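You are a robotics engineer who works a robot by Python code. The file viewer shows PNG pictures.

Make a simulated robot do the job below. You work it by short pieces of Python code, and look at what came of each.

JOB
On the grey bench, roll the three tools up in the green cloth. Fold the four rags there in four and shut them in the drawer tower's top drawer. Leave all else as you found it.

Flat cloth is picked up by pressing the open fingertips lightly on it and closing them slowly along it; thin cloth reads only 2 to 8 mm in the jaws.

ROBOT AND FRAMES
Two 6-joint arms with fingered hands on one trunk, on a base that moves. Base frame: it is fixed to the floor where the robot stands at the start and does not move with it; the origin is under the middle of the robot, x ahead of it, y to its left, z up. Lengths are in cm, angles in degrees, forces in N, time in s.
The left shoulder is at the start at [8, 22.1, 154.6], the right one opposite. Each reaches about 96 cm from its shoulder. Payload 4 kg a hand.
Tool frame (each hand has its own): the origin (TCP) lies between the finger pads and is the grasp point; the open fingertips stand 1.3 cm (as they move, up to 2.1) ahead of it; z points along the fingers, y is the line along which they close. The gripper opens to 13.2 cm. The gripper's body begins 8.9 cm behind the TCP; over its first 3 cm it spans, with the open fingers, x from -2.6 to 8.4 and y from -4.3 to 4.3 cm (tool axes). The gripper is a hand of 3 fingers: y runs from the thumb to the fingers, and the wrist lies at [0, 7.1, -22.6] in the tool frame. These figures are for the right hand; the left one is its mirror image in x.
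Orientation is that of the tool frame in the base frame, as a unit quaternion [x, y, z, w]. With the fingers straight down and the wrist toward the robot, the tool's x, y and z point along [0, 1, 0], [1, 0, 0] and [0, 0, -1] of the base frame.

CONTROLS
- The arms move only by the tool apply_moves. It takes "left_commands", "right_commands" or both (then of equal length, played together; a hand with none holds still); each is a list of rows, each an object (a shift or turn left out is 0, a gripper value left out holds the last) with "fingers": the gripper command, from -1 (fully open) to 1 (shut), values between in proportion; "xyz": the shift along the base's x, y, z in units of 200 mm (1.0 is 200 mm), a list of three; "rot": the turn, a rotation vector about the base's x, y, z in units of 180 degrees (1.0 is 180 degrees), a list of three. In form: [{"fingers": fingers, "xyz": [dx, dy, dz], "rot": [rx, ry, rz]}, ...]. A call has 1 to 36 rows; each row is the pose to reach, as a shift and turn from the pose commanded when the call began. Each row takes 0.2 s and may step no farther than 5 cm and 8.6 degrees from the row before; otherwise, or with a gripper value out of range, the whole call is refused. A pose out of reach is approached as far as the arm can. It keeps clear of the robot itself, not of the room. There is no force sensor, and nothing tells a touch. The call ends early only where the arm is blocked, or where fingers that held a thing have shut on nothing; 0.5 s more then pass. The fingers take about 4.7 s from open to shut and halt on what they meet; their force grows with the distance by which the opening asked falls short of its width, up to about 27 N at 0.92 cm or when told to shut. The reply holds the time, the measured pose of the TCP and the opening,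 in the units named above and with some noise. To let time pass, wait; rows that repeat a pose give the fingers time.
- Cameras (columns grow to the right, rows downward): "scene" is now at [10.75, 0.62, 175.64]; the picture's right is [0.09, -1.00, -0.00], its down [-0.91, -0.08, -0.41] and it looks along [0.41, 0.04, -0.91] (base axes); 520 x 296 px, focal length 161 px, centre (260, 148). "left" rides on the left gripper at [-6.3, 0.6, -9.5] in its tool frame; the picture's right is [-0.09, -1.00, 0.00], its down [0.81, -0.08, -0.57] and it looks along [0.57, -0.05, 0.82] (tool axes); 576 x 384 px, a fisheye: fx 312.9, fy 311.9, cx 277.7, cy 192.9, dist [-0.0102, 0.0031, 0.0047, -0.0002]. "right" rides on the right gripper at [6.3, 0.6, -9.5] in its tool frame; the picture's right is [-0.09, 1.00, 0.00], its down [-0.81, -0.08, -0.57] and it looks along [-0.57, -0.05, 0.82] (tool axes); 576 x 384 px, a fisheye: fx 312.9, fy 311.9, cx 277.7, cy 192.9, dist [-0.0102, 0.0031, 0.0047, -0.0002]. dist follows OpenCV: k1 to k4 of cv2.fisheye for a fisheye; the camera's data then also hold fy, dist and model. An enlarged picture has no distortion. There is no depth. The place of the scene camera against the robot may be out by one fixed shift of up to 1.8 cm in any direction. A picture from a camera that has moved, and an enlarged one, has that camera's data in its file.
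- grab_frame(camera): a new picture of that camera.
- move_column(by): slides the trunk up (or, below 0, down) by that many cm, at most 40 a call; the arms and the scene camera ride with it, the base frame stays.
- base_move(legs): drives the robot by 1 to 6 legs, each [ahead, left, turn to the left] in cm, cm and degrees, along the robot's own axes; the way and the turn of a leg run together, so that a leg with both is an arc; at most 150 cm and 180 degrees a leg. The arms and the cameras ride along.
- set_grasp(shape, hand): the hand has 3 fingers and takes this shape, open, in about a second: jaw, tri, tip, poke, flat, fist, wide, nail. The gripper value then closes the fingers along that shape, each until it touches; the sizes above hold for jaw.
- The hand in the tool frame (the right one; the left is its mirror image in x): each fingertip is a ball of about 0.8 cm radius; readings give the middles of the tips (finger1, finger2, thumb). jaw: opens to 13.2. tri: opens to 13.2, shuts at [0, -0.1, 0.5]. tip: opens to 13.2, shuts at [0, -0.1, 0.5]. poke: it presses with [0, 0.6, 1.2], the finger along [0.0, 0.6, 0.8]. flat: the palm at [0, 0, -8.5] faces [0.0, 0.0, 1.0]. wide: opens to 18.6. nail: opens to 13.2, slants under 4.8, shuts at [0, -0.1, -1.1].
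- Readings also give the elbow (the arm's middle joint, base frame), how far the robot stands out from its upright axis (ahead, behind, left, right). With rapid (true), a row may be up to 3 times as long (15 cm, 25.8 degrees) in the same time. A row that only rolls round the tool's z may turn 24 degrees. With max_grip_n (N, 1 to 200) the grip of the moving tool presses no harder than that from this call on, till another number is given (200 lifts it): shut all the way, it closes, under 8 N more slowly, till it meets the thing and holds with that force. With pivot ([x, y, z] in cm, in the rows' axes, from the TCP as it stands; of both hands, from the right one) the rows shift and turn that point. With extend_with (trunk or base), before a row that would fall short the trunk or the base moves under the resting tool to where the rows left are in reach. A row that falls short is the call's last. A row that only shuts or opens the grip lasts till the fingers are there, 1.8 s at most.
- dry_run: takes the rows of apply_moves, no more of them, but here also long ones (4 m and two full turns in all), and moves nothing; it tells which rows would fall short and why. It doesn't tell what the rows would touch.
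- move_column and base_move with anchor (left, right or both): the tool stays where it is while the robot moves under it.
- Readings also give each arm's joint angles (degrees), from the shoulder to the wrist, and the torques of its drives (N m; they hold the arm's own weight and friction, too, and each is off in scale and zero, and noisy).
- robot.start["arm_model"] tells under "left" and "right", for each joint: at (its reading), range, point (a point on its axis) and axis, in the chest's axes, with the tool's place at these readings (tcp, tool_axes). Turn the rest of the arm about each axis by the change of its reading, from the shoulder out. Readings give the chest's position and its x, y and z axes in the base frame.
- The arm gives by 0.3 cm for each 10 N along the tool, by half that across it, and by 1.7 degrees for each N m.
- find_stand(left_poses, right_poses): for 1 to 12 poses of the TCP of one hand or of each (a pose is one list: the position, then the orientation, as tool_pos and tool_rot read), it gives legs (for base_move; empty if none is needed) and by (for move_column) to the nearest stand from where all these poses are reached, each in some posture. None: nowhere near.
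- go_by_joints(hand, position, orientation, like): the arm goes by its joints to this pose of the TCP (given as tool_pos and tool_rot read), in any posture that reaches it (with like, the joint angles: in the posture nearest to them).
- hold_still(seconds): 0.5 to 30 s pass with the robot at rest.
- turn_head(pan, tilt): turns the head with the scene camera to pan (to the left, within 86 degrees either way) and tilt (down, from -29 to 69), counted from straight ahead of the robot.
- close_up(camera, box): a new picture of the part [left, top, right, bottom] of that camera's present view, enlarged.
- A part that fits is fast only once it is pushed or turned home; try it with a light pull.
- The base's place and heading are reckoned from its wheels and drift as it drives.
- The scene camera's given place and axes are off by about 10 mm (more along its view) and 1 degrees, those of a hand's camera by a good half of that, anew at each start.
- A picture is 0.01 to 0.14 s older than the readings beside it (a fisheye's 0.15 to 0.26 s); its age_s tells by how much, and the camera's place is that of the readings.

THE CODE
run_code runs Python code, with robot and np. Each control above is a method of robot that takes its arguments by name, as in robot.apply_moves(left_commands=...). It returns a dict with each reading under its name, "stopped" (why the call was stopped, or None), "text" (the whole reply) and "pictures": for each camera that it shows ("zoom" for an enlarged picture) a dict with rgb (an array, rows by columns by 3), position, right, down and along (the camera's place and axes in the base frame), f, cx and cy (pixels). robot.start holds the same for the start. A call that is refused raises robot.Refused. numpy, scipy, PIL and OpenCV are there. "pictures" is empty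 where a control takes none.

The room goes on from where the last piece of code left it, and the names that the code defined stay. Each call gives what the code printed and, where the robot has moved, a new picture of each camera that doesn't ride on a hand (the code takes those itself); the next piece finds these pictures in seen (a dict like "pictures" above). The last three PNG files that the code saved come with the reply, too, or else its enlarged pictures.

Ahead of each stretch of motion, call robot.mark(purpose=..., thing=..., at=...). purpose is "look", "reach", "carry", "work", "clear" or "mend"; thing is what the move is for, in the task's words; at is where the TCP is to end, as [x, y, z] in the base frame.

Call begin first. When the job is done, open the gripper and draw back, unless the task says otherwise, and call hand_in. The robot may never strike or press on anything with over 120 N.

Request:
begin()

```text
The code runs in /workdir/runs/start0.
time_s: 0.0
left_tool_pos: [40.13, 11.07, 82.54]
left_tool_rot: [0.706, 0.708, 0.001, -0.001]
left_grip_width: 13.19
left_shape: jaw
left_fingertips: [[-1.24, 7.37, 0.47], [1.16, 7.32, 0.48], [0.01, -7.49, 0.35]]
left_joint angles: [-15.8, 7.3, 0.0, 67.5, 11.0, -113.1, 16.7]
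left_joint torques: [0.27, 10.78, -0.05, 6.52, 0.22, -0.5, 0.13]
left_elbow: [16.2, 19.8, 117.9]
right_tool_pos: [43.92, -22.08, 82.58]
right_tool_rot: [0.707, 0.707, 0.002, -0.001]
right_grip_width: 13.19
right_shape: jaw
right_fingertips: [[1.12, 7.49, 0.51], [-1.25, 7.41, 0.54], [-0.03, -7.45, 0.38]]
right_joint angles: [0.1, 11.2, 0.0, 62.4, 0.1, -113.4, -0.2]
right_joint torques: [0.29, 11.77, -0.63, 5.75, 0.01, -0.52, 0.12]
right_elbow: [19.0, -22.1, 118.6]
trunk travel left (down, up): [-79.9, 4.1]
robot x, y, heading: [0.17, -0.24, 0.3]
stands out: [56.0, 29.0, 31.0, 29.0]
chest position: [0.33, -0.04, 154.6]
chest axes: [[1.0, 0.0, -0.0021], [0.0, 1.0, 0.0002], [0.0021, -0.0002, 1.0]]
head pan, tilt: [5.1, 65.4]
at 0 s; pictures: scene
```

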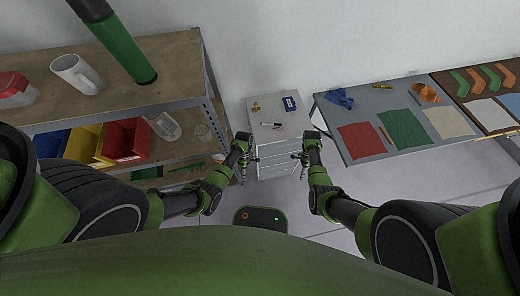

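```python
print(robot.start.keys())
print(robot.start['arm_model'])
p=robot.start['pictures']['scene']
print({k:v for k,v in p.items() if k!='rgb'})
r=robot.close_up(camera='scene',box=[300,50,520,180])
r=robot.close_up(camera='scene',box=[220,75,330,195])
r=robot.close_up(camera='scene',box=[315,70,425,165])
print(r['text'])
```

```text
dict_keys(['stopped', 'text', 'time_s', 'left_tool_pos', 'left_tool_rot', 'left_grip_width', 'left_shape', 'left_fingertips', 'left_joint angles', 'left_joint torques', 'left_elbow', 'right_tool_pos', 'right_tool_rot', 'right_grip_width', 'right_shape', 'right_fingertips', 'right_joint angles', 'right_joint torques', 'right_elbow', 'trunk travel left (down, up)', 'robot x, y, heading', 'stands out', 'chest position', 'chest axes', 'head pan, tilt', 'pictures', 'arm_model'])
{'left': {'at': [-15.76, 7.27, 0.0, 67.45, 10.95, -113.13, 16.67], 'range': [[-107.0, 107.0], [-66.0, 124.0], [0.0, 0.0], [2.0, 147.0], [-164.0, 164.0], [-115.0, 115.0], [-172.0, 172.0]], 'point': [[7.65, 22.12, 10.39], [7.67, 22.12, 0.02], [9.06, 21.73, -11.13], [15.94, 19.8, -36.67], [25.15, 17.2, -43.2], [46.75, 11.11, -49.28], [42.28, 11.1, -54.66]], 'axis': [[-0.0021, 0.0002, 1.0], [-0.2716, -0.9624, -0.0004], [0.0, 0.0, 0.0], [-0.2716, -0.9624, -0.0004], [-0.9289, 0.2621, 0.2615], [-0.2189, -0.9584, 0.183], [0.6395, 0.0008, 0.7688]], 'slides': [False, False, False, False, False, False, False], 'tcp': [39.78, 11.11, -71.87], 'tool_axes': [[-0.0018, 1.0, 0.0005], [1.0, 0.0018, 0.0042], [0.0042, 0.0005, -1.0]]}, 'right': {'at': [0.08, 11.18, 0.0, 62.44, 0.1, -113.44, -0.18], 'range': [[-107.0, 107.0], [-66.0, 124.0], [0.0, 0.0], [2.0, 147.0], [-164.0, 164.0], [-115.0, 115.0], [-172.0, 172.0]], 'point': [[7.65, -22.04, 10.4], [7.67, -22.05, 0.04], [9.88, -22.05, -11.0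], [18.74, -22.07, -35.99], [28.19, -22.08, -42.7], [50.52, -22.12, -49.21], [46.05, -22.1, -54.59]], 'axis': [[0.0021, -0.0002, -1.0], [-0.0013, -1.0, 0.0002], [0.0, 0.0, 0.0], [-0.0013, -1.0, 0.0002], [0.96, -0.0014, -0.2798], [-0.0018, -1.0, -0.0015], [-0.6386, 0.0023, -0.7695]], 'slides': [False, False, False, False, False, False, False], 'tcp': [43.57, -22.04, -71.81], 'tool_axes': [[-0.0005, 1.0, 0.0035], [1.0, 0.0005, 0.0055], [0.0055, 0.0035, -1.0]]}}
{'position': array([ 10.75,   0.62, 175.64]), 'right': array([ 8.89e-02, -9.96e-01, -4.00e-04]), 'down': array([-0.9062, -0.0807, -0.415 ]), 'along': array([ 0.4133,  0.0373, -0.9098]), 'f': 161.3, 'cx': 260.0, 'cy': 148.0, 'age_s': 0.039}
3.11 times; it has an f, cx and cy of its own
at 0 s; pictures: 002_zoom.png, 003_zoom.png, 004_zoom.png
```

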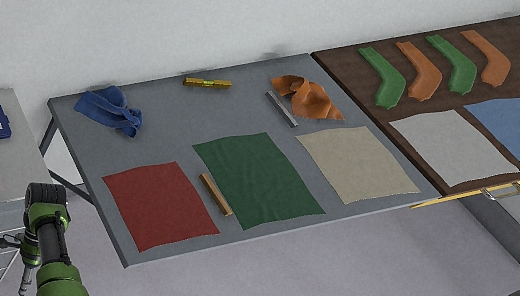

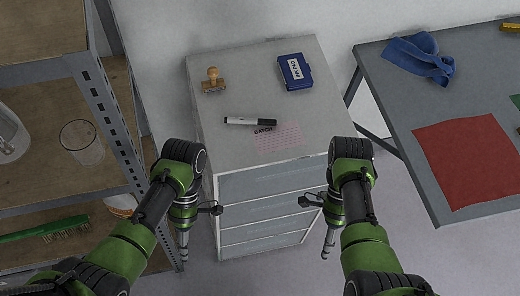

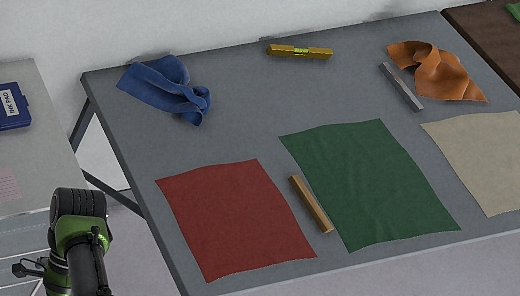

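```python
from PIL import Image
import cv2, json
from scipy.spatial.transform import Rotation as R
np.set_printoptions(precision=2,suppress=True)
def save(p,name,scale=1):
    im=Image.fromarray(np.asarray(p['rgb'] if isinstance(p,dict) else p).astype(np.uint8))
    if scale!=1: im=im.resize((int(im.width*scale),int(im.height*scale)),Image.LANCZOS)
    im.save(name)
def zoom(box,cam='scene'):
    return robot.close_up(camera=cam,box=[float(b) for b in box])['pictures']['zoom']
z1=zoom([235,85,322,135]); z2=zoom([235,130,322,185]); z3=zoom([320,75,407,125])
print({k:v for k,v in z1.items() if k!='rgb'}, z1['rgb'].shape)
save(z1,'a.png',2);save(z2,'b.png',2);save(z3,'c.png',2)
```

```text
{'position': array([ 10.75,   0.62, 175.64]), 'right': array([ 0.09, -1.  , -0.  ]), 'down': array([-0.91, -0.08, -0.41]), 'along': array([ 0.41,  0.04, -0.91]), 'f': 954.6, 'cx': 150.5, 'cy': 373.0, 'age_s': 0.039} (296, 520, 3)
at 0 s; pictures: a.png, b.png, c.png
```

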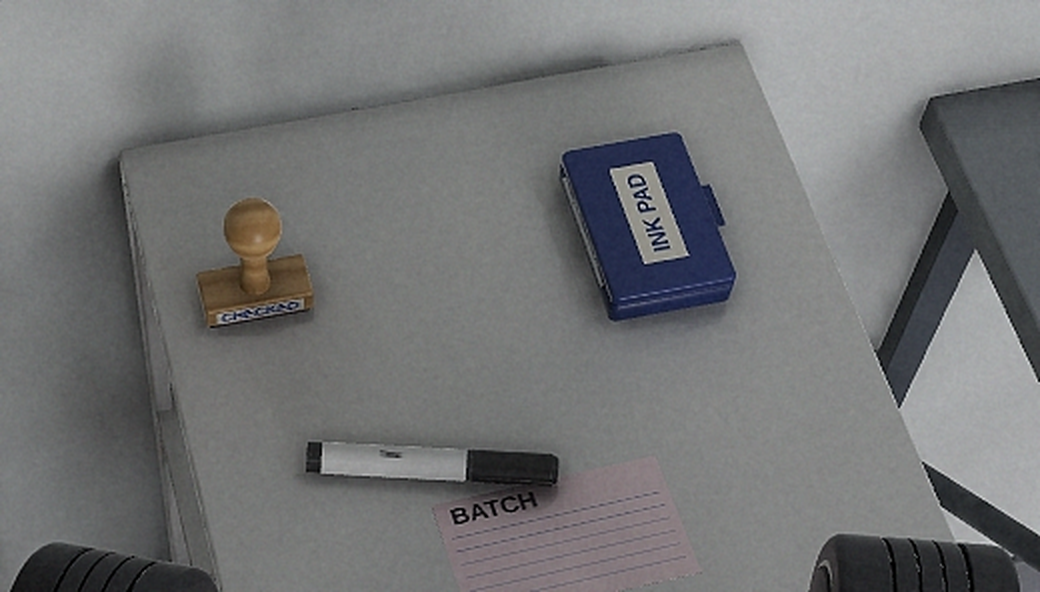

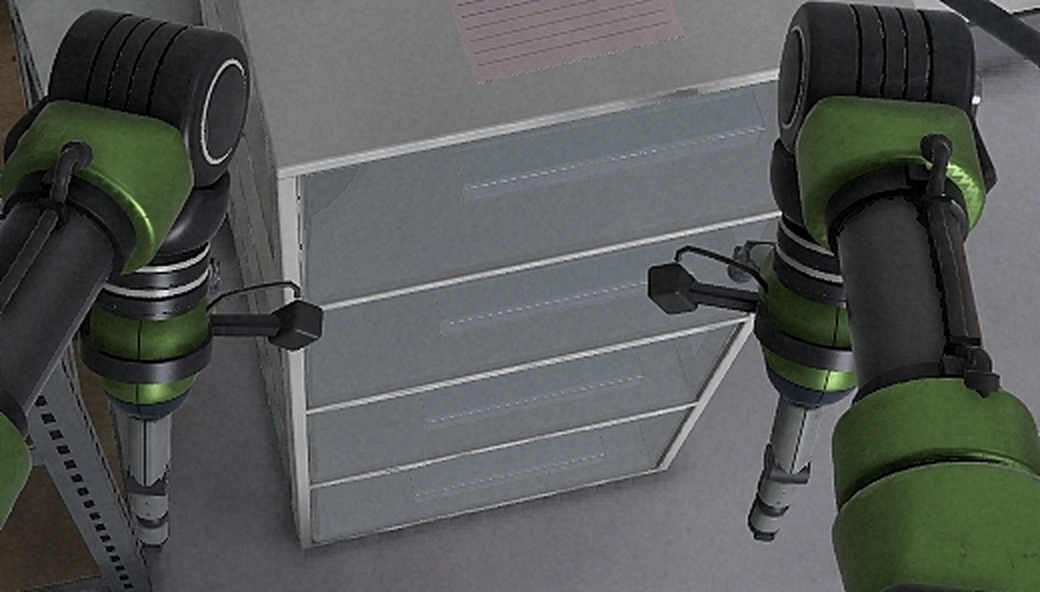

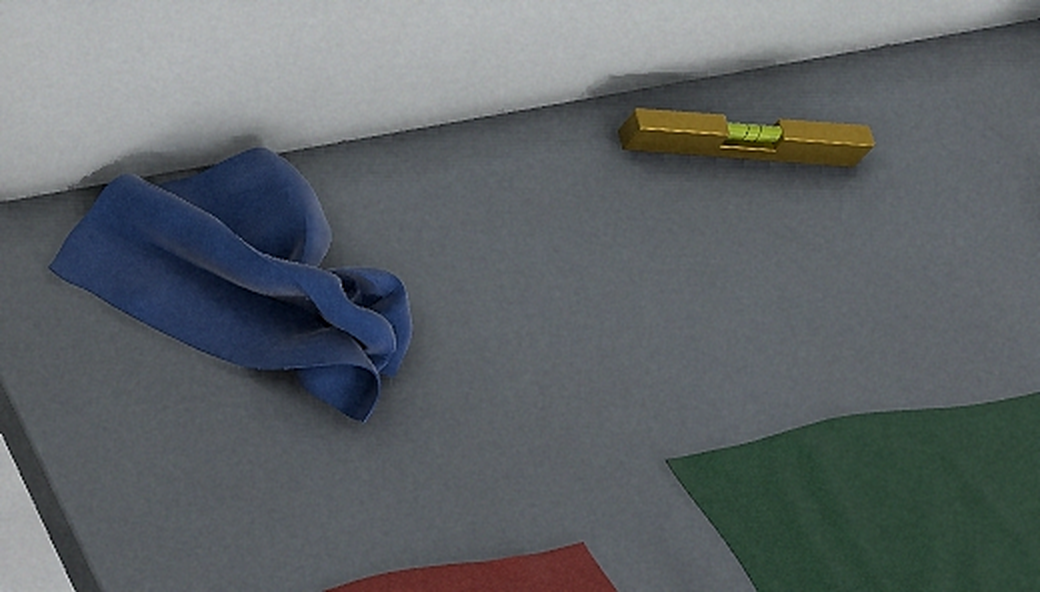

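```python
S0=robot.start['pictures']['scene']
Z0=[z1,z2,z3]
L0=robot.grab_frame(camera='left')['pictures']['left']; R0=robot.grab_frame(camera='right')['pictures']['right']
print({k:v for k,v in L0.items() if k!='rgb'})
print({k:v for k,v in R0.items() if k!='rgb'})
z4=zoom([370,65,457,115]); Z0.append(z4)
save(L0,'a.png',2);save(R0,'b.png',2);save(z4,'c.png',2)
```

```text
{'position': array([40.66,  4.67, 92.16]), 'right': array([-1. , -0.1, -0. ]), 'down': array([-0.08,  0.81,  0.58]), 'along': array([-0.05,  0.57, -0.82]), 'f': 312.9, 'cx': 277.7, 'cy': 192.9, 'fy': 311.9, 'dist': array([-0.01,  0.  ,  0.  , -0.  ]), 'model': 'fisheye', 'age_s': 0.183}
{'position': array([ 44.5 , -15.64,  92.09]), 'right': array([ 1.  , -0.09,  0.  ]), 'down': array([-0.08, -0.82,  0.57]), 'along': array([-0.05, -0.57, -0.82]), 'f': 312.9, 'cx': 277.7, 'cy': 192.9, 'fy': 311.9, 'dist': array([-0.01,  0.  ,  0.  , -0.  ]), 'model': 'fisheye', 'age_s': 0.208}
at 0 s; pictures: a.png, b.png, c.png
```

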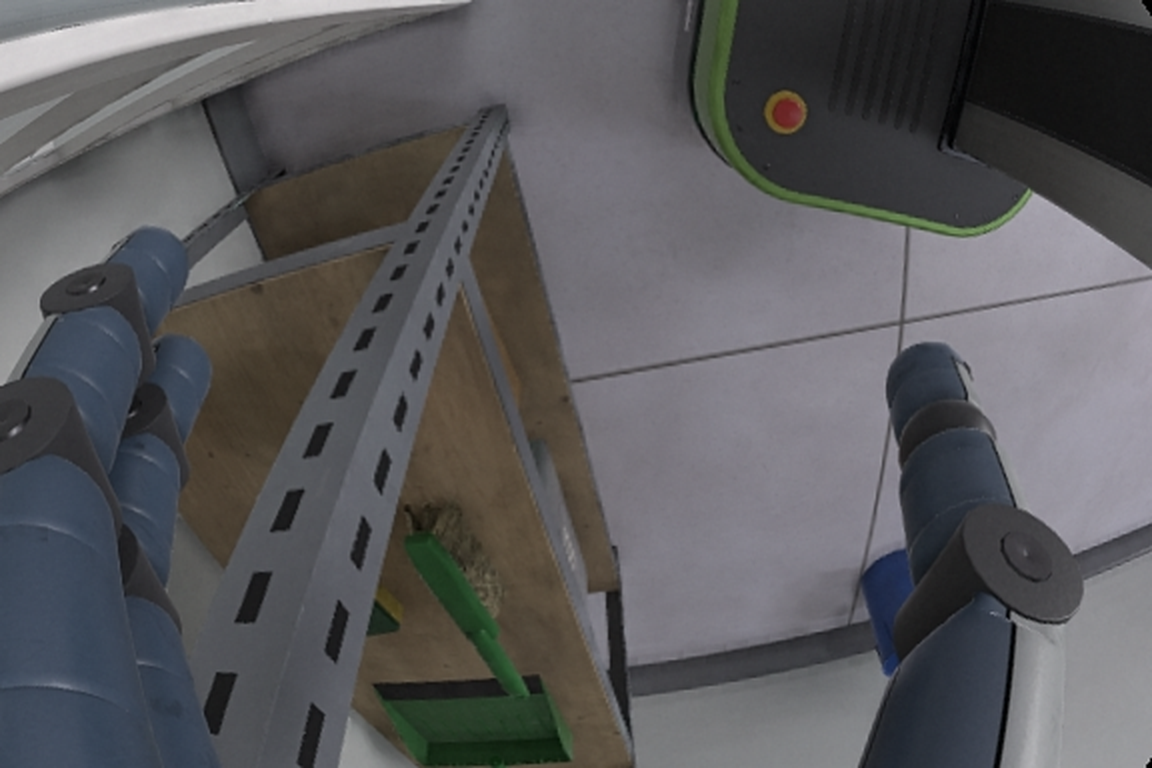

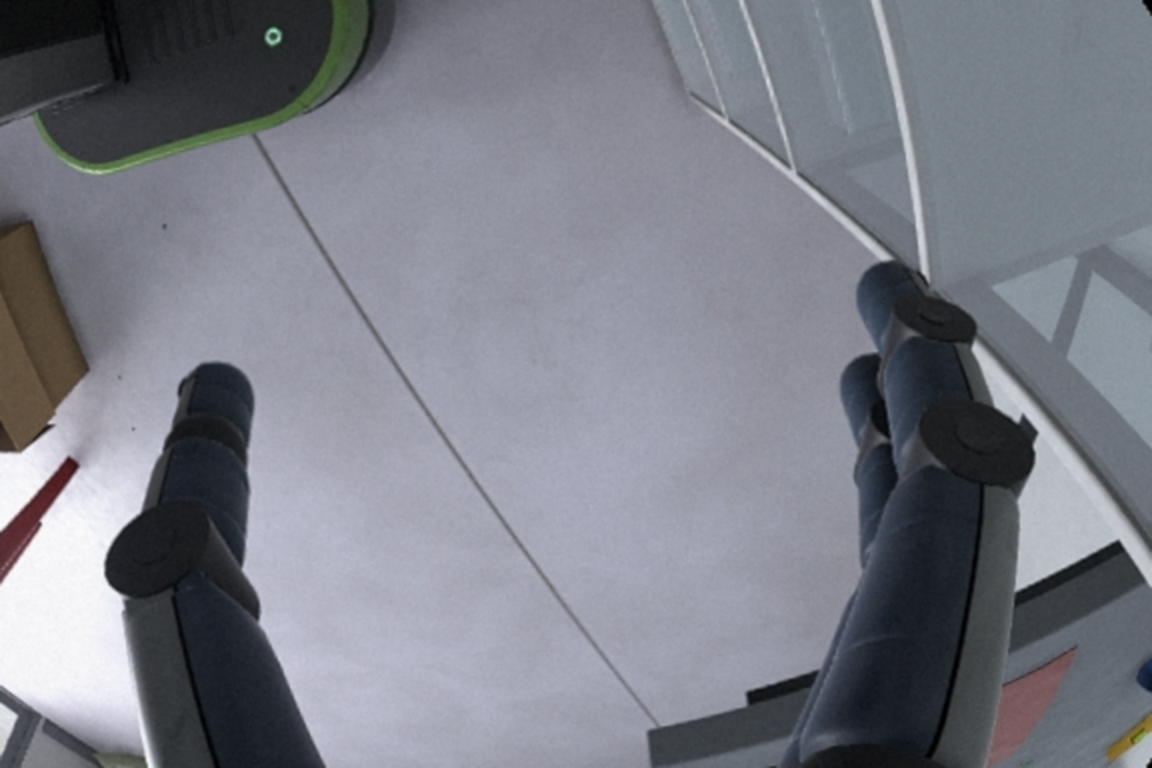

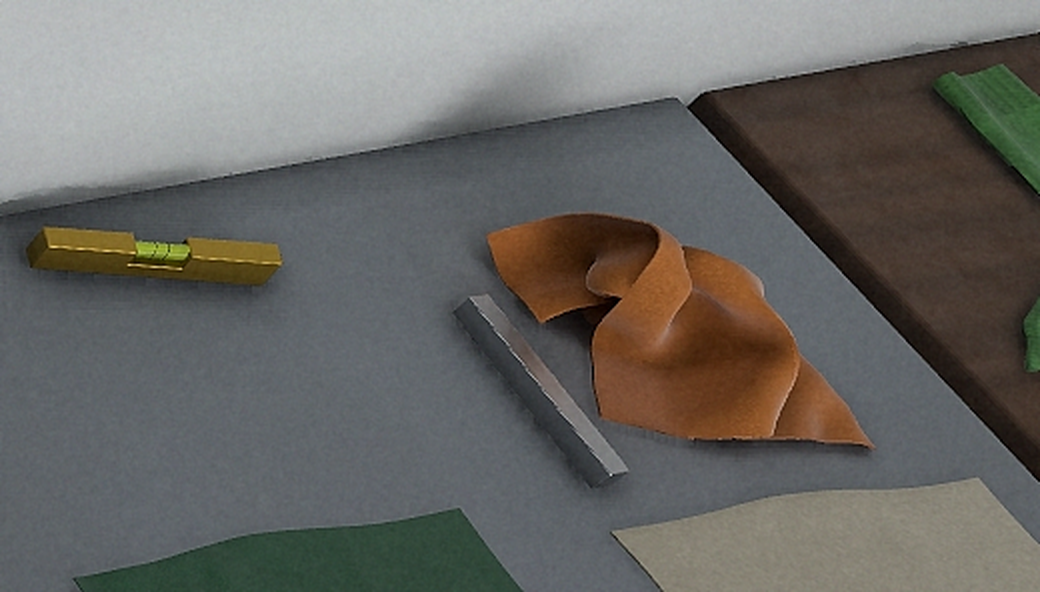

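```python
def ray(p,u,v):
    x=(u-p['cx'])/p['f']; y=(v-p['cy'])/p.get('fy',p['f'])
    if p.get('model')=='fisheye':
        K=np.array([[p['f'],0,p['cx']],[0,p['fy'],p['cy']],[0,0,1.]])
        x,y=cv2.fisheye.undistortPoints(np.array([[[u,v]]],float),K,np.array(p['dist'],float)).ravel()
    d=np.array(p['along'])+x*np.array(p['right'])+y*np.array(p['down'])
    return np.array(p['position'],float),d/np.linalg.norm(d)
def onz(p,u,v,z):
    o,d=ray(p,u,v); return o+d*(z-o[2])/d[2]
def tri(*obs):
    A=np.zeros((3,3));b=np.zeros(3);rs=[]
    for p,u,v in obs:
        o,d=ray(p,u,v);M=np.eye(3)-np.outer(d,d);A+=M;b+=M@o;rs.append((o,M))
    X=np.linalg.solve(A,b)
    return X,[round(float(np.linalg.norm(M@(X-o))),2) for o,M in rs]
def proj(p,X):
    d=np.array(X,float)-np.array(p['position']); c=np.array([d@p['right'],d@p['down'],d@p['along']])
    if p.get('model')=='fisheye':
        r=np.hypot(c[0],c[1]);th=np.arctan2(r,c[2]);k=p['dist']
        td=th*(1+k[0]*th**2+k[1]*th**4+k[2]*th**6+k[3]*th**8)
        return np.array([p['cx']+p['f']*td*c[0]/max(r,1e-9),p['cy']+p['fy']*td*c[1]/max(r,1e-9)])
    return np.array([p['cx']+p['f']*c[0]/c[2],p['cy']+p.get('fy',p['f'])*c[1]/c[2]])
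z5=zoom([320,120,407,170]); Z0.append(z5)
save(z5,'a.png',2)
# tower
print('tower floor FL',onz(z2,303/2,547/2,0),'FR',onz(z2,665/2,470/2,0), onz(R0,692/2,95/2,0))
for z in (80,85,90,95,100): print(z,onz(z2,280/2,168/2,z),onz(z1,120/2,155/2,z),onz(z1,740/2,40/2,z))
```

```text
tower floor FL [51.03  6.11  0.  ] FR [ 62.35 -30.52   0.  ] [ 63.27 -29.75   0.  ]
80 [55.7   7.17 80.  ] [94.65 19.8  80.  ] [107.96 -19.85  80.  ]
85 [53.35  6.83 85.  ] [90.26 18.8  85.  ] [102.88 -18.78  85.  ]
90 [51.    6.49 90.  ] [85.88 17.8  90.  ] [ 97.8  -17.71  90.  ]
95 [48.65  6.14 95.  ] [81.49 16.79 95.  ] [ 92.71 -16.64  95.  ]
100 [ 46.3   5.8 100. ] [ 77.1   15.79 100.  ] [ 87.63 -15.57 100.  ]
at 0 s; pictures: a.png
```

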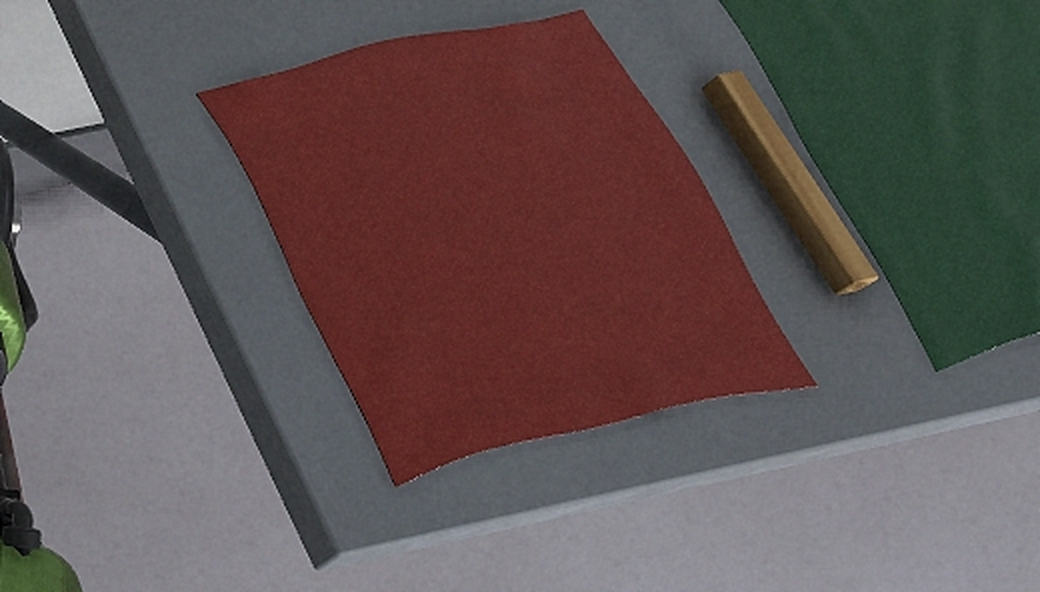

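```python
print(tri((z5,197/2,94/2),(R0,1076/2,647/2)))
print(tri((z5,317/2,569/2),(R0,648/2,730/2)))
print(tri((z3,622/2,147/2),(R0,1110/2,752/2)))
for z in (70,75,80):
    print(z,'bench FL',onz(z5,338/2,553/2,z),'BL',onz(z1,932/2,98/2,z),'BR',onz(z4,680/2,98/2,z))
z6=zoom([400,100,487,150]); z7=zoom([365,100,452,155]); Z0+= [z6,z7]
save(z6,'a.png',2);save(z7,'b.png',2)
```

```text
(array([ 74.18, -46.9 ,  79.53]), [0.2, 0.2])
(array([ 46.64, -51.42,  76.83]), [0.1, 0.1])
(array([106.71, -78.21,  82.57]), [4.5, 4.5])
70 bench FL [ 50.09 -56.31  70.  ] BL [113.8  -35.71  70.  ] BR [ 146.92 -140.19   70.  ]
75 bench FL [ 48.23 -53.62  75.  ] BL [108.93 -33.99  75.  ] BR [ 140.47 -133.52   75.  ]
80 bench FL [ 46.36 -50.92  80.  ] BL [104.05 -32.27  80.  ] BR [ 134.03 -126.86   80.  ]
at 0 s; pictures: a.png, b.png
```

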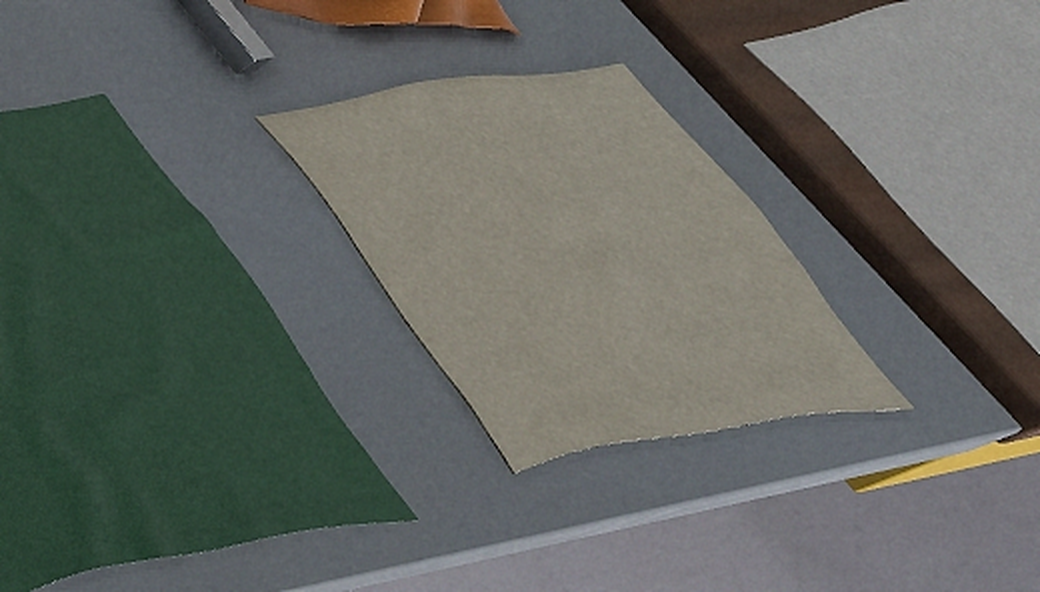

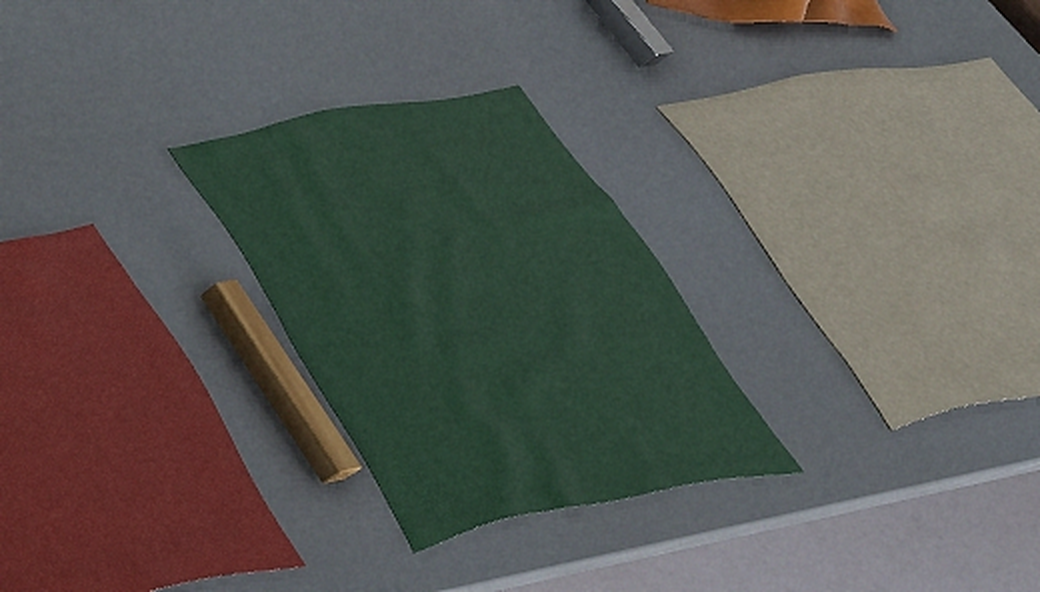

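```python
from PIL import ImageDraw
TH=np.radians(17.6); O=np.array([46.5,-51.2]); ZB=79.5
# bench frame: a = depth (away from the robot), b = to the left; origin front-left corner
def B2W(a,b,z=None):
    xy=O+a*np.array([np.cos(TH),np.sin(TH)])+b*np.array([-np.sin(TH),np.cos(TH)])
    return np.array([xy[0],xy[1],ZB if z is None else z])
def W2B(X):
    d=np.array(X[:2])-O
    return np.array([d@[np.cos(TH),np.sin(TH)],d@[-np.sin(TH),np.cos(TH)],X[2] if len(X)>2 else 0])
def projN(p,X):
    d=X-np.array(p['position']); c0=d@np.array(p['right']);c1=d@np.array(p['down']);c2=d@np.array(p['along'])
    if p.get('model')=='fisheye':
        r=np.hypot(c0,c1)+1e-9;th=np.arctan2(r,c2);k=p['dist']
        td=th*(1+k[0]*th**2+k[1]*th**4+k[2]*th**6+k[3]*th**8)
        return p['cx']+p['f']*td*c0/r,p['cy']+p['fy']*td*c1/r,th<1.2
    return p['cx']+p['f']*c0/c2,p['cy']+p.get('fy',p['f'])*c1/c2,c2>0
def ortho(ps,a0,a1,b0,b1,s=10,z=None,grid=5,name=None,gain=1.0,pts=()):
    z=ZB if z is None else z
    H=int((a1-a0)*s);W=int((b1-b0)*s)
    aa=a1-(np.arange(H)+.5)/s; bb=b1-(np.arange(W)+.5)/s
    A,Bq=np.meshgrid(aa,bb,indexing='ij')
    X=np.stack([O[0]+A*np.cos(TH)-Bq*np.sin(TH),O[1]+A*np.sin(TH)+Bq*np.cos(TH),np.full_like(A,z)],-1)
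    out=np.zeros((H,W,3),np.uint8)
    for p in ps:
        u,v,ok=projN(p,X);h,w=p['rgb'].shape[:2]
        m=ok&(u>=1)&(u<w-1)&(v>=1)&(v<h-1)
        im=cv2.remap(np.asarray(p['rgb']).astype(np.uint8),(u-.5).astype(np.float32),(v-.5).astype(np.float32),cv2.INTER_CUBIC)
        out[m]=im[m]
    out=np.clip(out.astype(float)*gain,0,255).astype(np.uint8)
    if name:
        I=Image.fromarray(out).convert('RGB');D=ImageDraw.Draw(I,'RGBA')
        if grid:
            for a in np.arange(np.ceil(a0/grid)*grid,a1,grid):
                y=(a1-a)*s;D.line([(0,y),(W,y)],fill=(255,255,255,55));D.text((2,y-11),'%g'%a,fill=(255,255,0,255))
            for b in np.arange(np.ceil(b0/grid)*grid,b1,grid):
                x=(b1-b)*s;D.line([(x,0),(x,H)],fill=(255,255,255,55));D.text((x+2,2),'%g'%b,fill=(0,255,255,255))
        for q in pts:
            x=(b1-q[1])*s;y=(a1-q[0])*s;D.ellipse([x-3,y-3,x+3,y+3],outline=(255,0,255,255))
        I.save(name)
    return out
_=ortho([S0]+Z0,-10,65,-110,10,s=10,name='a.png',gain=1.4)
print('robot in bench frame',W2B([0,0,0]),'tower FL',W2B([51,6.3,0]),'FR',W2B([62.6,-30.2,0]))
```

```text
robot in bench frame [-28.84  62.86   0.  ] tower FL [21.68 53.45  0.  ] FR [21.7  15.15  0.  ]
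at 0 s; pictures: a.png
```

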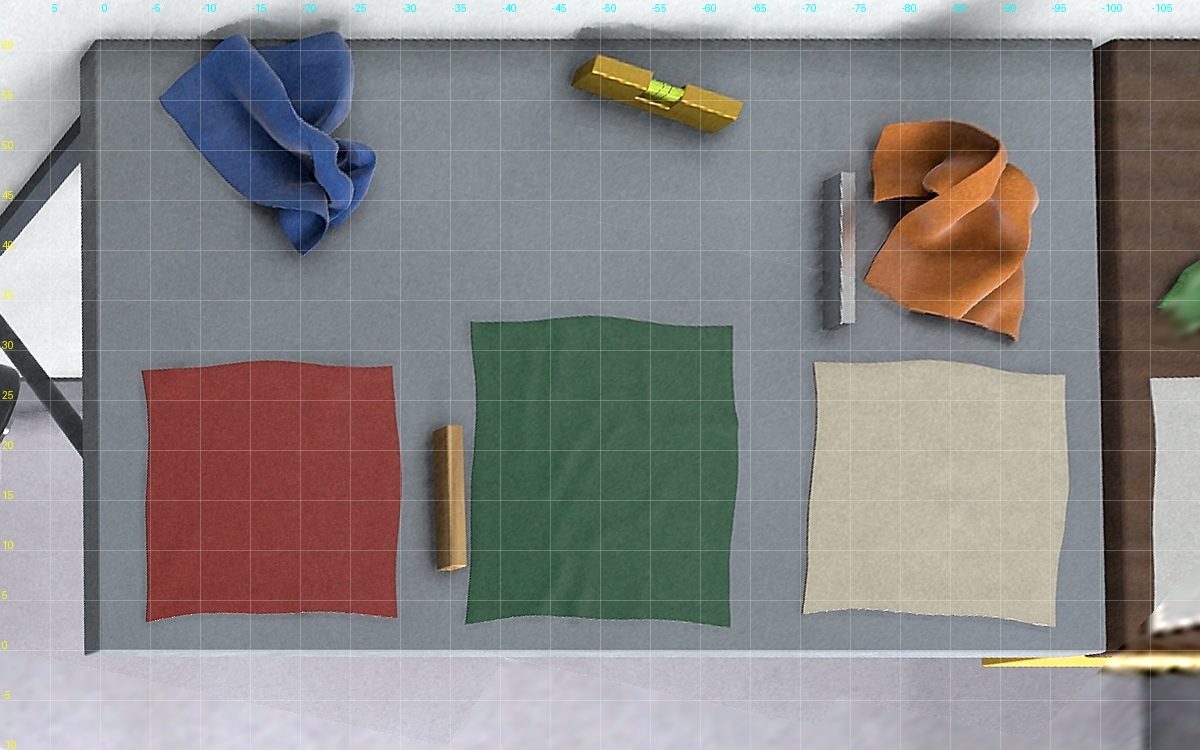

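```python
for nm,(u,v) in dict(box1=(88,370),box2=(30,222),box3=(15,450),red=(75,460),red2=(0,570),thing=(100,760)).items():
    X=onz(R0,u/2,v/2,0);print(nm,X,W2B(X))
for z in (15,25,35): print(z,'base front',onz(R0,365/2,20/2,z),'side',onz(R0,200/2,148/2,z),'rear',onz(R0,40/2,120/2,z), 'column',onz(R0,125/2,80/2,z))
z8=zoom([380,110,520,200]); z9=zoom([280,100,520,236])
save(z8,'a.png',2);save(z9,'b.png',2)
_=ortho([R0,S0],-120,70,-150,110,s=4,z=0,grid=20,name='c.png')
```

```text
box1 [-62.57 -65.82   0.  ] [-108.38   19.04    0.  ]
box2 [-61.11 -30.44   0.  ] [-96.3   52.33   0.  ]
box3 [-109.66  -87.15    0.  ] [-159.72   12.95    0.  ]
red [-85.23 -91.16   0.  ] [-137.65    1.74    0.  ]
red2 [-175.07 -143.92    0.  ] [-239.24  -21.38    0.  ]
thing [-298.26 -360.77    0.  ] [-422.23 -190.83    0.  ]
15 base front [ 21.88 -13.69  15.  ] side [ -4.95 -25.12  15.  ] rear [-33.75 -12.72  15.  ] column [-14.78 -12.19  15.  ]
25 base front [ 24.82 -13.94  25.  ] side [  1.47 -23.89  25.  ] rear [-23.6 -13.1  25. ] column [ -7.09 -12.64  25.  ]
35 base front [ 27.75 -14.2   35.  ] side [  7.88 -22.66  35.  ] rear [-13.45 -13.47  35.  ] column [  0.6  -13.08  35.  ]
at 0 s; pictures: a.png, b.png, c.png
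```

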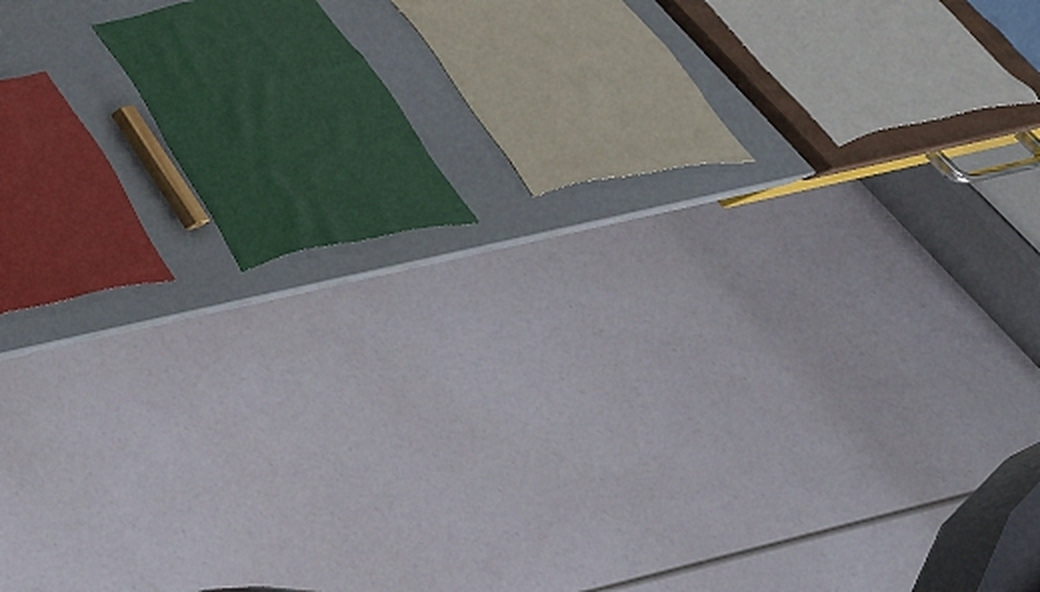

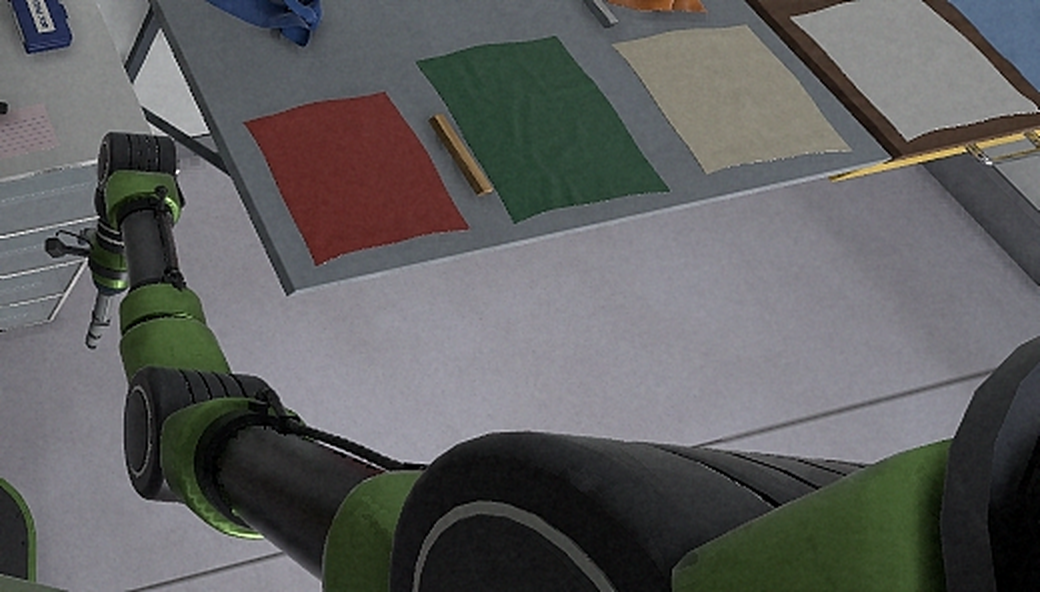

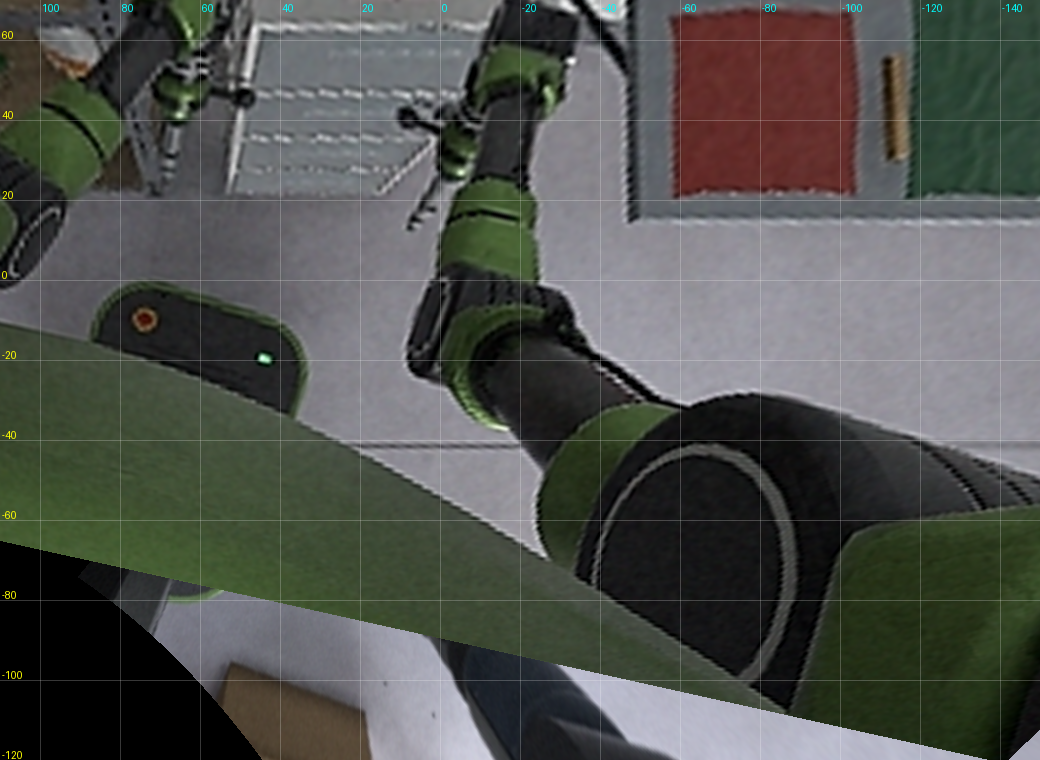

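```python
from scipy.optimize import least_squares
AM=robot.start['arm_model']; JI=[0,1,3,4,5,6]
def fk(h,q,full=False):
    m=AM[h];Rm=np.eye(3);t=np.zeros(3);pts=[]
    for i in range(7):
        p=np.array(m['point'][i]);pts.append(Rm@p+t)
        if i==2: continue
        ax=np.array(m['axis'][i]);ax=ax/np.linalg.norm(ax)
        Ri=R.from_rotvec(ax*np.radians(q[i]-m['at'][i])).as_matrix()
        t=t+Rm@(p-Ri@p);Rm=Rm@Ri
    T=R.from_matrix(np.array(m['tool_axes']).T).as_matrix()
    if full: return Rm@np.array(m['tcp'])+t,Rm@T,np.array(pts)
    return Rm@np.array(m['tcp'])+t,Rm@T
def ik(h,pos,Rt,q0):
    rg=np.array(AM[h]['range'])[JI]
    def f(x):
        q=np.zeros(7);q[JI]=x;p,M=fk(h,q)
        return np.r_[p-pos,30*R.from_matrix(M@Rt.T).as_rotvec()]
    s=least_squares(f,np.clip(np.array(q0,float)[JI],rg[:,0]+.1,rg[:,1]-.1),bounds=(rg[:,0],rg[:,1]),xtol=1e-5,ftol=1e-6)
    q=np.zeros(7);q[JI]=s.x
    return q,float(np.linalg.norm(s.fun))
RD=np.array([[0,1,0],[1,0,0],[0,0,-1.]]).T
def Rz(d): return R.from_euler('z',d,degrees=True).as_matrix()
def Ry(d): return R.from_euler('y',d,degrees=True).as_matrix()
def Rx(d): return R.from_euler('x',d,degrees=True).as_matrix()
def ori(yaw=0,fwd=0,side=0):
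    # bench axes: yaw of the thumb->fingers line from +a; fwd: fingers point ahead; side: fingers point to the left
    return Rx(side)@Ry(-fwd)@Rz(yaw)@RD
def iks(h,P,M,base,zc,q0=None):
    pos=np.array([P[0]-base[0],P[1]-base[1],P[2]-zc])
    if q0 is not None: return ik(h,pos,M,q0)
    out=[]
    for q5,q6,q7 in [(0,-90,0),(0,-50,120),(0,-50,-120),(90,-60,90),(-90,-60,-90),(90,-60,-90),(-90,-60,90),(120,60,0),(-120,60,0),(100,60,120),(-100,60,-120)]:
        q,e=ik(h,pos,M,[0,20,0,60,q5,q6,q7])
        if e<.3 and not any(np.abs(q-o).max()<3 for o in out): out.append(q)
    return out
for base in [(-25,-50),(-20,-50),(-15,-50)]:
  for zc in (154,140,130):
    print(base,zc)
    for nm,h,P,M in [('level d','right',(54,-54,80.5),ori(-17)),('level d20','right',(54,-54,80.5),ori(-17,20)),('level flipR','right',(54,-54,80.5),ori(163)),('level flipL','left',(54,-54,80.5),ori(163)),('near','right',(4,-55,80.5),ori(0)),('near15','right',(4,-55,80.5),ori(0,15)),('nearflip','right',(4,-55,80.5),ori(180))]:
        print('  ',nm,[np.round(q[JI]).astype(int).tolist() for q in iks(h,P,M,base,zc)])
```

```text
(-25, -50) 154
   level d []
   level d20 []
   level flipR []
   level flipL []
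   near [[-31, -4, 77, 21, -108, 31], [-31, -4, 77, -160, 108, -149]]
   near15 [[-38, -12, 87, 15, -95, 36]]
   nearflip [[-50, -20, 91, -40, -51, -110], [-50, -20, 91, 141, 51, 70]]
(-25, -50) 140
   level d []
   level d20 []
   level flipR []
   level flipL []
   near []
   near15 []
   nearflip [[-50, -25, 119, -32, -69, -125], [-50, -25, 119, 148, 69, 55]]
(-25, -50) 130
   level d []
   level d20 []
   level flipR []
   level flipL []
   near []
   near15 []
   nearflip [[-50, -23, 134, -30, -84, -134], [-50, -23, 134, 150, 84, 46]]
(-20, -50) 154
   level d []
   level d20 []
   level flipR []
   level flipL []
   near [[-36, -10, 83, 23, -106, 36], [-36, -10, 83, -157, 106, -144]]
   near15 [[-45, -17, 92, 17, -92, 43], [-45, -17, 92, -163, 92, -137]]
   nearflip [[-62, -24, 94, -42, -57, -99], [-62, -24, 94, 138, 57, 81]]
(-20, -50) 140
   level d []
   level d20 []
   level flipR []
   level flipL []
   near []
   near15 [[-45, -21, 118, 19, -114, 50], [-45, -21, 118, -161, 114, -130]]
   nearflip [[-62, -29, 122, -36, -74, -114], [-62, -29, 122, 144, 74, 66]]
(-20, -50) 130
   level d []
   level d20 [[-14, 58, 23, 15, -96, 28]]
   level flipR [[-19, 43, 49, -25, -61, -138], [-19, 43, 49, 155, 61, 42]]
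   level flipL []
   near []
   near15 []
   nearflip [[-62, -28, 137, -34, -88, -124], [-62, -28, 137, 146, 88, 56]]
(-15, -50) 154
   level d []
   level d20 []
   level flipR []
   level flipL []
   near [[-43, -16, 88, 27, -103, 42], [-43, -16, 88, -153, 103, -138]]
   near15 [[-54, -22, 95, 20, -88, 51], [-54, -22, 95, -160, 88, -129]]
   nearflip [[-76, -26, 95, -43, -66, -86], [-76, -26, 95, 137, 66, 94]]
(-15, -50) 140
   level d []
   level d20 [[-15, 49, 23, 15, -88, 27]]
   level flipR [[-20, 35, 46, -30, -52, -131], [-20, 35, 46, 150, 52, 49]]
   level flipL [[-24, 40, 39, -7, -39, -169]]
   near []
   near15 [[-54, -27, 122, 21, -109, 59], [-54, -27, 122, -159, 109, -121]]
   nearflip [[-76, -32, 123, -39, -82, -101], [-76, -32, 123, 141, 82, 79]]
(-15, -50) 130
   level d []
   level d20 [[-15, 41, 54, 16, -110, 34], [-15, 41, 54, -164, 110, -146]]
   level flipR [[-20, 33, 67, -25, -68, -140], [-20, 33, 67, 155, 68, 40]]
   level flipL [[-24, 36, 62, -5, -58, -172]]
   near []
   near15 []
   nearflip [[-76, -31, 139, -39, -95, -112], [-76, -31, 139, 141, 95, 68]]
at 0 s; pictures: none, as the robot has not moved
```

```python
def ikfast(h,pos,Rt,q0,it=40):
    m=AM[h];rg=np.array(m['range'],float);q=np.array(q0,float)
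    for _ in range(it):
        Rm=np.eye(3);t=np.zeros(3);P=[];Ax=[]
        for i in JI:
            p=np.array(m['point'][i]);ax=np.array(m['axis'][i]);ax=ax/np.linalg.norm(ax)
            P.append(Rm@p+t);Ax.append(Rm@ax)
            Ri=cv2.Rodrigues(ax*np.radians(q[i]-m['at'][i]))[0]
            t=t+Rm@(p-Ri@p);Rm=Rm@Ri
        tcp=Rm@np.array(m['tcp'])+t;M=Rm@TAX[h]
        e=np.r_[pos-tcp,30*cv2.Rodrigues(Rt@M.T)[0].ravel()]
        if np.linalg.norm(e)<.02: break
        J=np.array([np.r_[np.cross(a,tcp-p),30*a] for a,p in zip(Ax,P)]).T
        dq=np.degrees(J.T@np.linalg.solve(J@J.T+2*np.eye(6),e));dq*=min(1,25/np.abs(dq).max())
        q[JI]=np.clip(q[JI]+dq,rg[JI,0],rg[JI,1])
    return q,float(np.linalg.norm(e))
TAX={h:R.from_matrix(np.array(AM[h]['tool_axes']).T).as_matrix() for h in AM}
for zc in (154,143,132):
  print('zc',zc)
  for y in (5,-15,-35):
    for yaw in (45,0,-45,-90,-135,-170):
        s=''
        for x in range(20,85,5):
            q0=[0,15,0,70,-40*np.sin(np.radians(-yaw)),-80,yaw*.8]
            q,e=ikfast('right',np.array([x,y,80.5-zc]),ori(yaw),q0)
            s+=('%4d'%x if e<.2 else '   .')
        print('  y',y,'yaw',yaw,'\t',s)
```

```text
zc 154
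  y 5 yaw 45 	   20  25  30  35  40   .   .   .   .   .   .   .   .
  y 5 yaw 0 	   20  25  30  35  40   .   .   .   .   .   .   .   .
  y 5 yaw -45 	   20  25  30  35  40  45   .   .   .   .   .   .   .
  y 5 yaw -90 	   20  25  30  35  40  45  50   .   .   .   .   .   .
  y 5 yaw -135 	   20  25  30   .   .   .   .   .   .   .   .   .   .
  y 5 yaw -170 	   20  25  30  35  40  45  50  55   .   .   .   .   .
  y -15 yaw 45 	   20  25  30  35  40  45  50   .   .   .   .   .   .
  y -15 yaw 0 	   20  25  30  35  40  45  50   .   .   .   .   .   .
  y -15 yaw -45 	   20  25  30  35  40  45  50   .   .   .   .   .   .
  y -15 yaw -90 	   20  25  30  35  40  45  50  55   .   .   .   .   .
  y -15 yaw -135 	    .   .   .   .   .   .   .   .   .   .   .   .   .
  y -15 yaw -170 	   20  25  30  35   .   .   .   .   .   .   .   .   .
  y -35 yaw 45 	   20  25  30  35  40  45  50   .   .   .   .   .   .
  y -35 yaw 0 	   20  25  30  35  40  45  50   .   .   .   .   .   .
  y -35 yaw -45 	   20  25  30  35  40  45  50   .   .   .   .   .   .
  y -35 yaw -90 	   20  25  30  35  40  45  50   .   .   .   .   .   .
  y -35 yaw -135 	    .   .   .   .   .   .   .   .   .   .   .   .   .
  y -35 yaw -170 	    .   .   .   .   .   .   .   .   .   .   .   .   .
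zc 143
  y 5 yaw 45 	    .   .   .   .   .   .   .   .   .   .   .   .   .
  y 5 yaw 0 	   20   .   .   .   .   .  50   .   .   .   .   .   .
  y 5 yaw -45 	   20  25  30  35  40  45  50  55   .   .   .   .   .
  y 5 yaw -90 	   20  25  30  35  40  45  50  55  60   .   .   .   .
  y 5 yaw -135 	   20  25  30   .   .   .   .   .   .   .   .   .   .
  y 5 yaw -170 	   20  25  30  35  40  45  50  55  60  65   .   .   .
  y -15 yaw 45 	    .   .   .   .   .   .   .   .  60   .   .   .   .
  y -15 yaw 0 	    .   .   .   .   .   .   .   .  60   .   .   .   .
  y -15 yaw -45 	   20  25   .   .   .   .  50  55  60   .   .   .   .
  y -15 yaw -90 	   20  25  30  35  40  45  50  55  60   .   .   .   .
  y -15 yaw -135 	    .   .   .   .   .   .   .   .   .   .   .   .   .
  y -15 yaw -170 	   20  25  30  35   .   .   .   .   .   .   .   .   .
  y -35 yaw 45 	   20  25  30  35  40  45  50  55  60   .   .   .   .
  y -35 yaw 0 	    .   .   .   .   .   .   .   .   .   .   .   .   .
  y -35 yaw -45 	    .   .   .   .   .   .   .   .  60   .   .   .   .
  y -35 yaw -90 	    .   .   .  35  40  45  50  55  60   .   .   .   .
  y -35 yaw -135 	    .   .   .   .   .   .   .   .   .   .   .   .   .
  y -35 yaw -170 	    .   .   .   .   .   .   .   .   .   .   .   .   .
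zc 132
  y 5 yaw 45 	    .   .   .   .   .   .   .   .   .   .   .   .   .
  y 5 yaw 0 	    .   .   .   .   .   .   .   .   .   .   .   .   .
  y 5 yaw -45 	   20  25  30  35  40  45  50  55  60  65   .   .   .
  y 5 yaw -90 	   20  25  30  35  40  45  50  55  60  65  70   .   .
  y 5 yaw -135 	   20  25   .   .   .   .   .   .   .   .   .   .   .
  y 5 yaw -170 	   20  25  30  35  40  45  50  55  60  65  70  75   .
  y -15 yaw 45 	    .   .   .   .   .   .   .   .   .   .   .   .   .
  y -15 yaw 0 	    .   .   .   .   .   .   .   .   .   .   .   .   .
  y -15 yaw -45 	    .   .   .   .   .   .   .   .   .   .   .   .   .
  y -15 yaw -90 	   20  25  30  35  40  45  50  55  60  65  70   .   .
  y -15 yaw -135 	    .   .   .   .   .   .   .   .   .   .   .   .   .
  y -15 yaw -170 	   20  25  30   .   .   .   .   .   .   .   .   .   .
  y -35 yaw 45 	   20   .   .   .   .   .   .   .   .  65   .   .   .
  y -35 yaw 0 	    .   .   .   .   .   .   .   .   .   .   .   .   .
  y -35 yaw -45 	    .   .   .   .   .   .   .   .   .   .   .   .   .
  y -35 yaw -90 	    .   .   .   .   .   .   .  55  60  65   .   .   .
  y -35 yaw -135 	    .   .   .   .   .   .   .   .   .   .   .   .   .
  y -35 yaw -170 	    .   .   .   .   .   .   .   .   .   .   .   .   .
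at 0 s; pictures: none, as the robot has not moved
```

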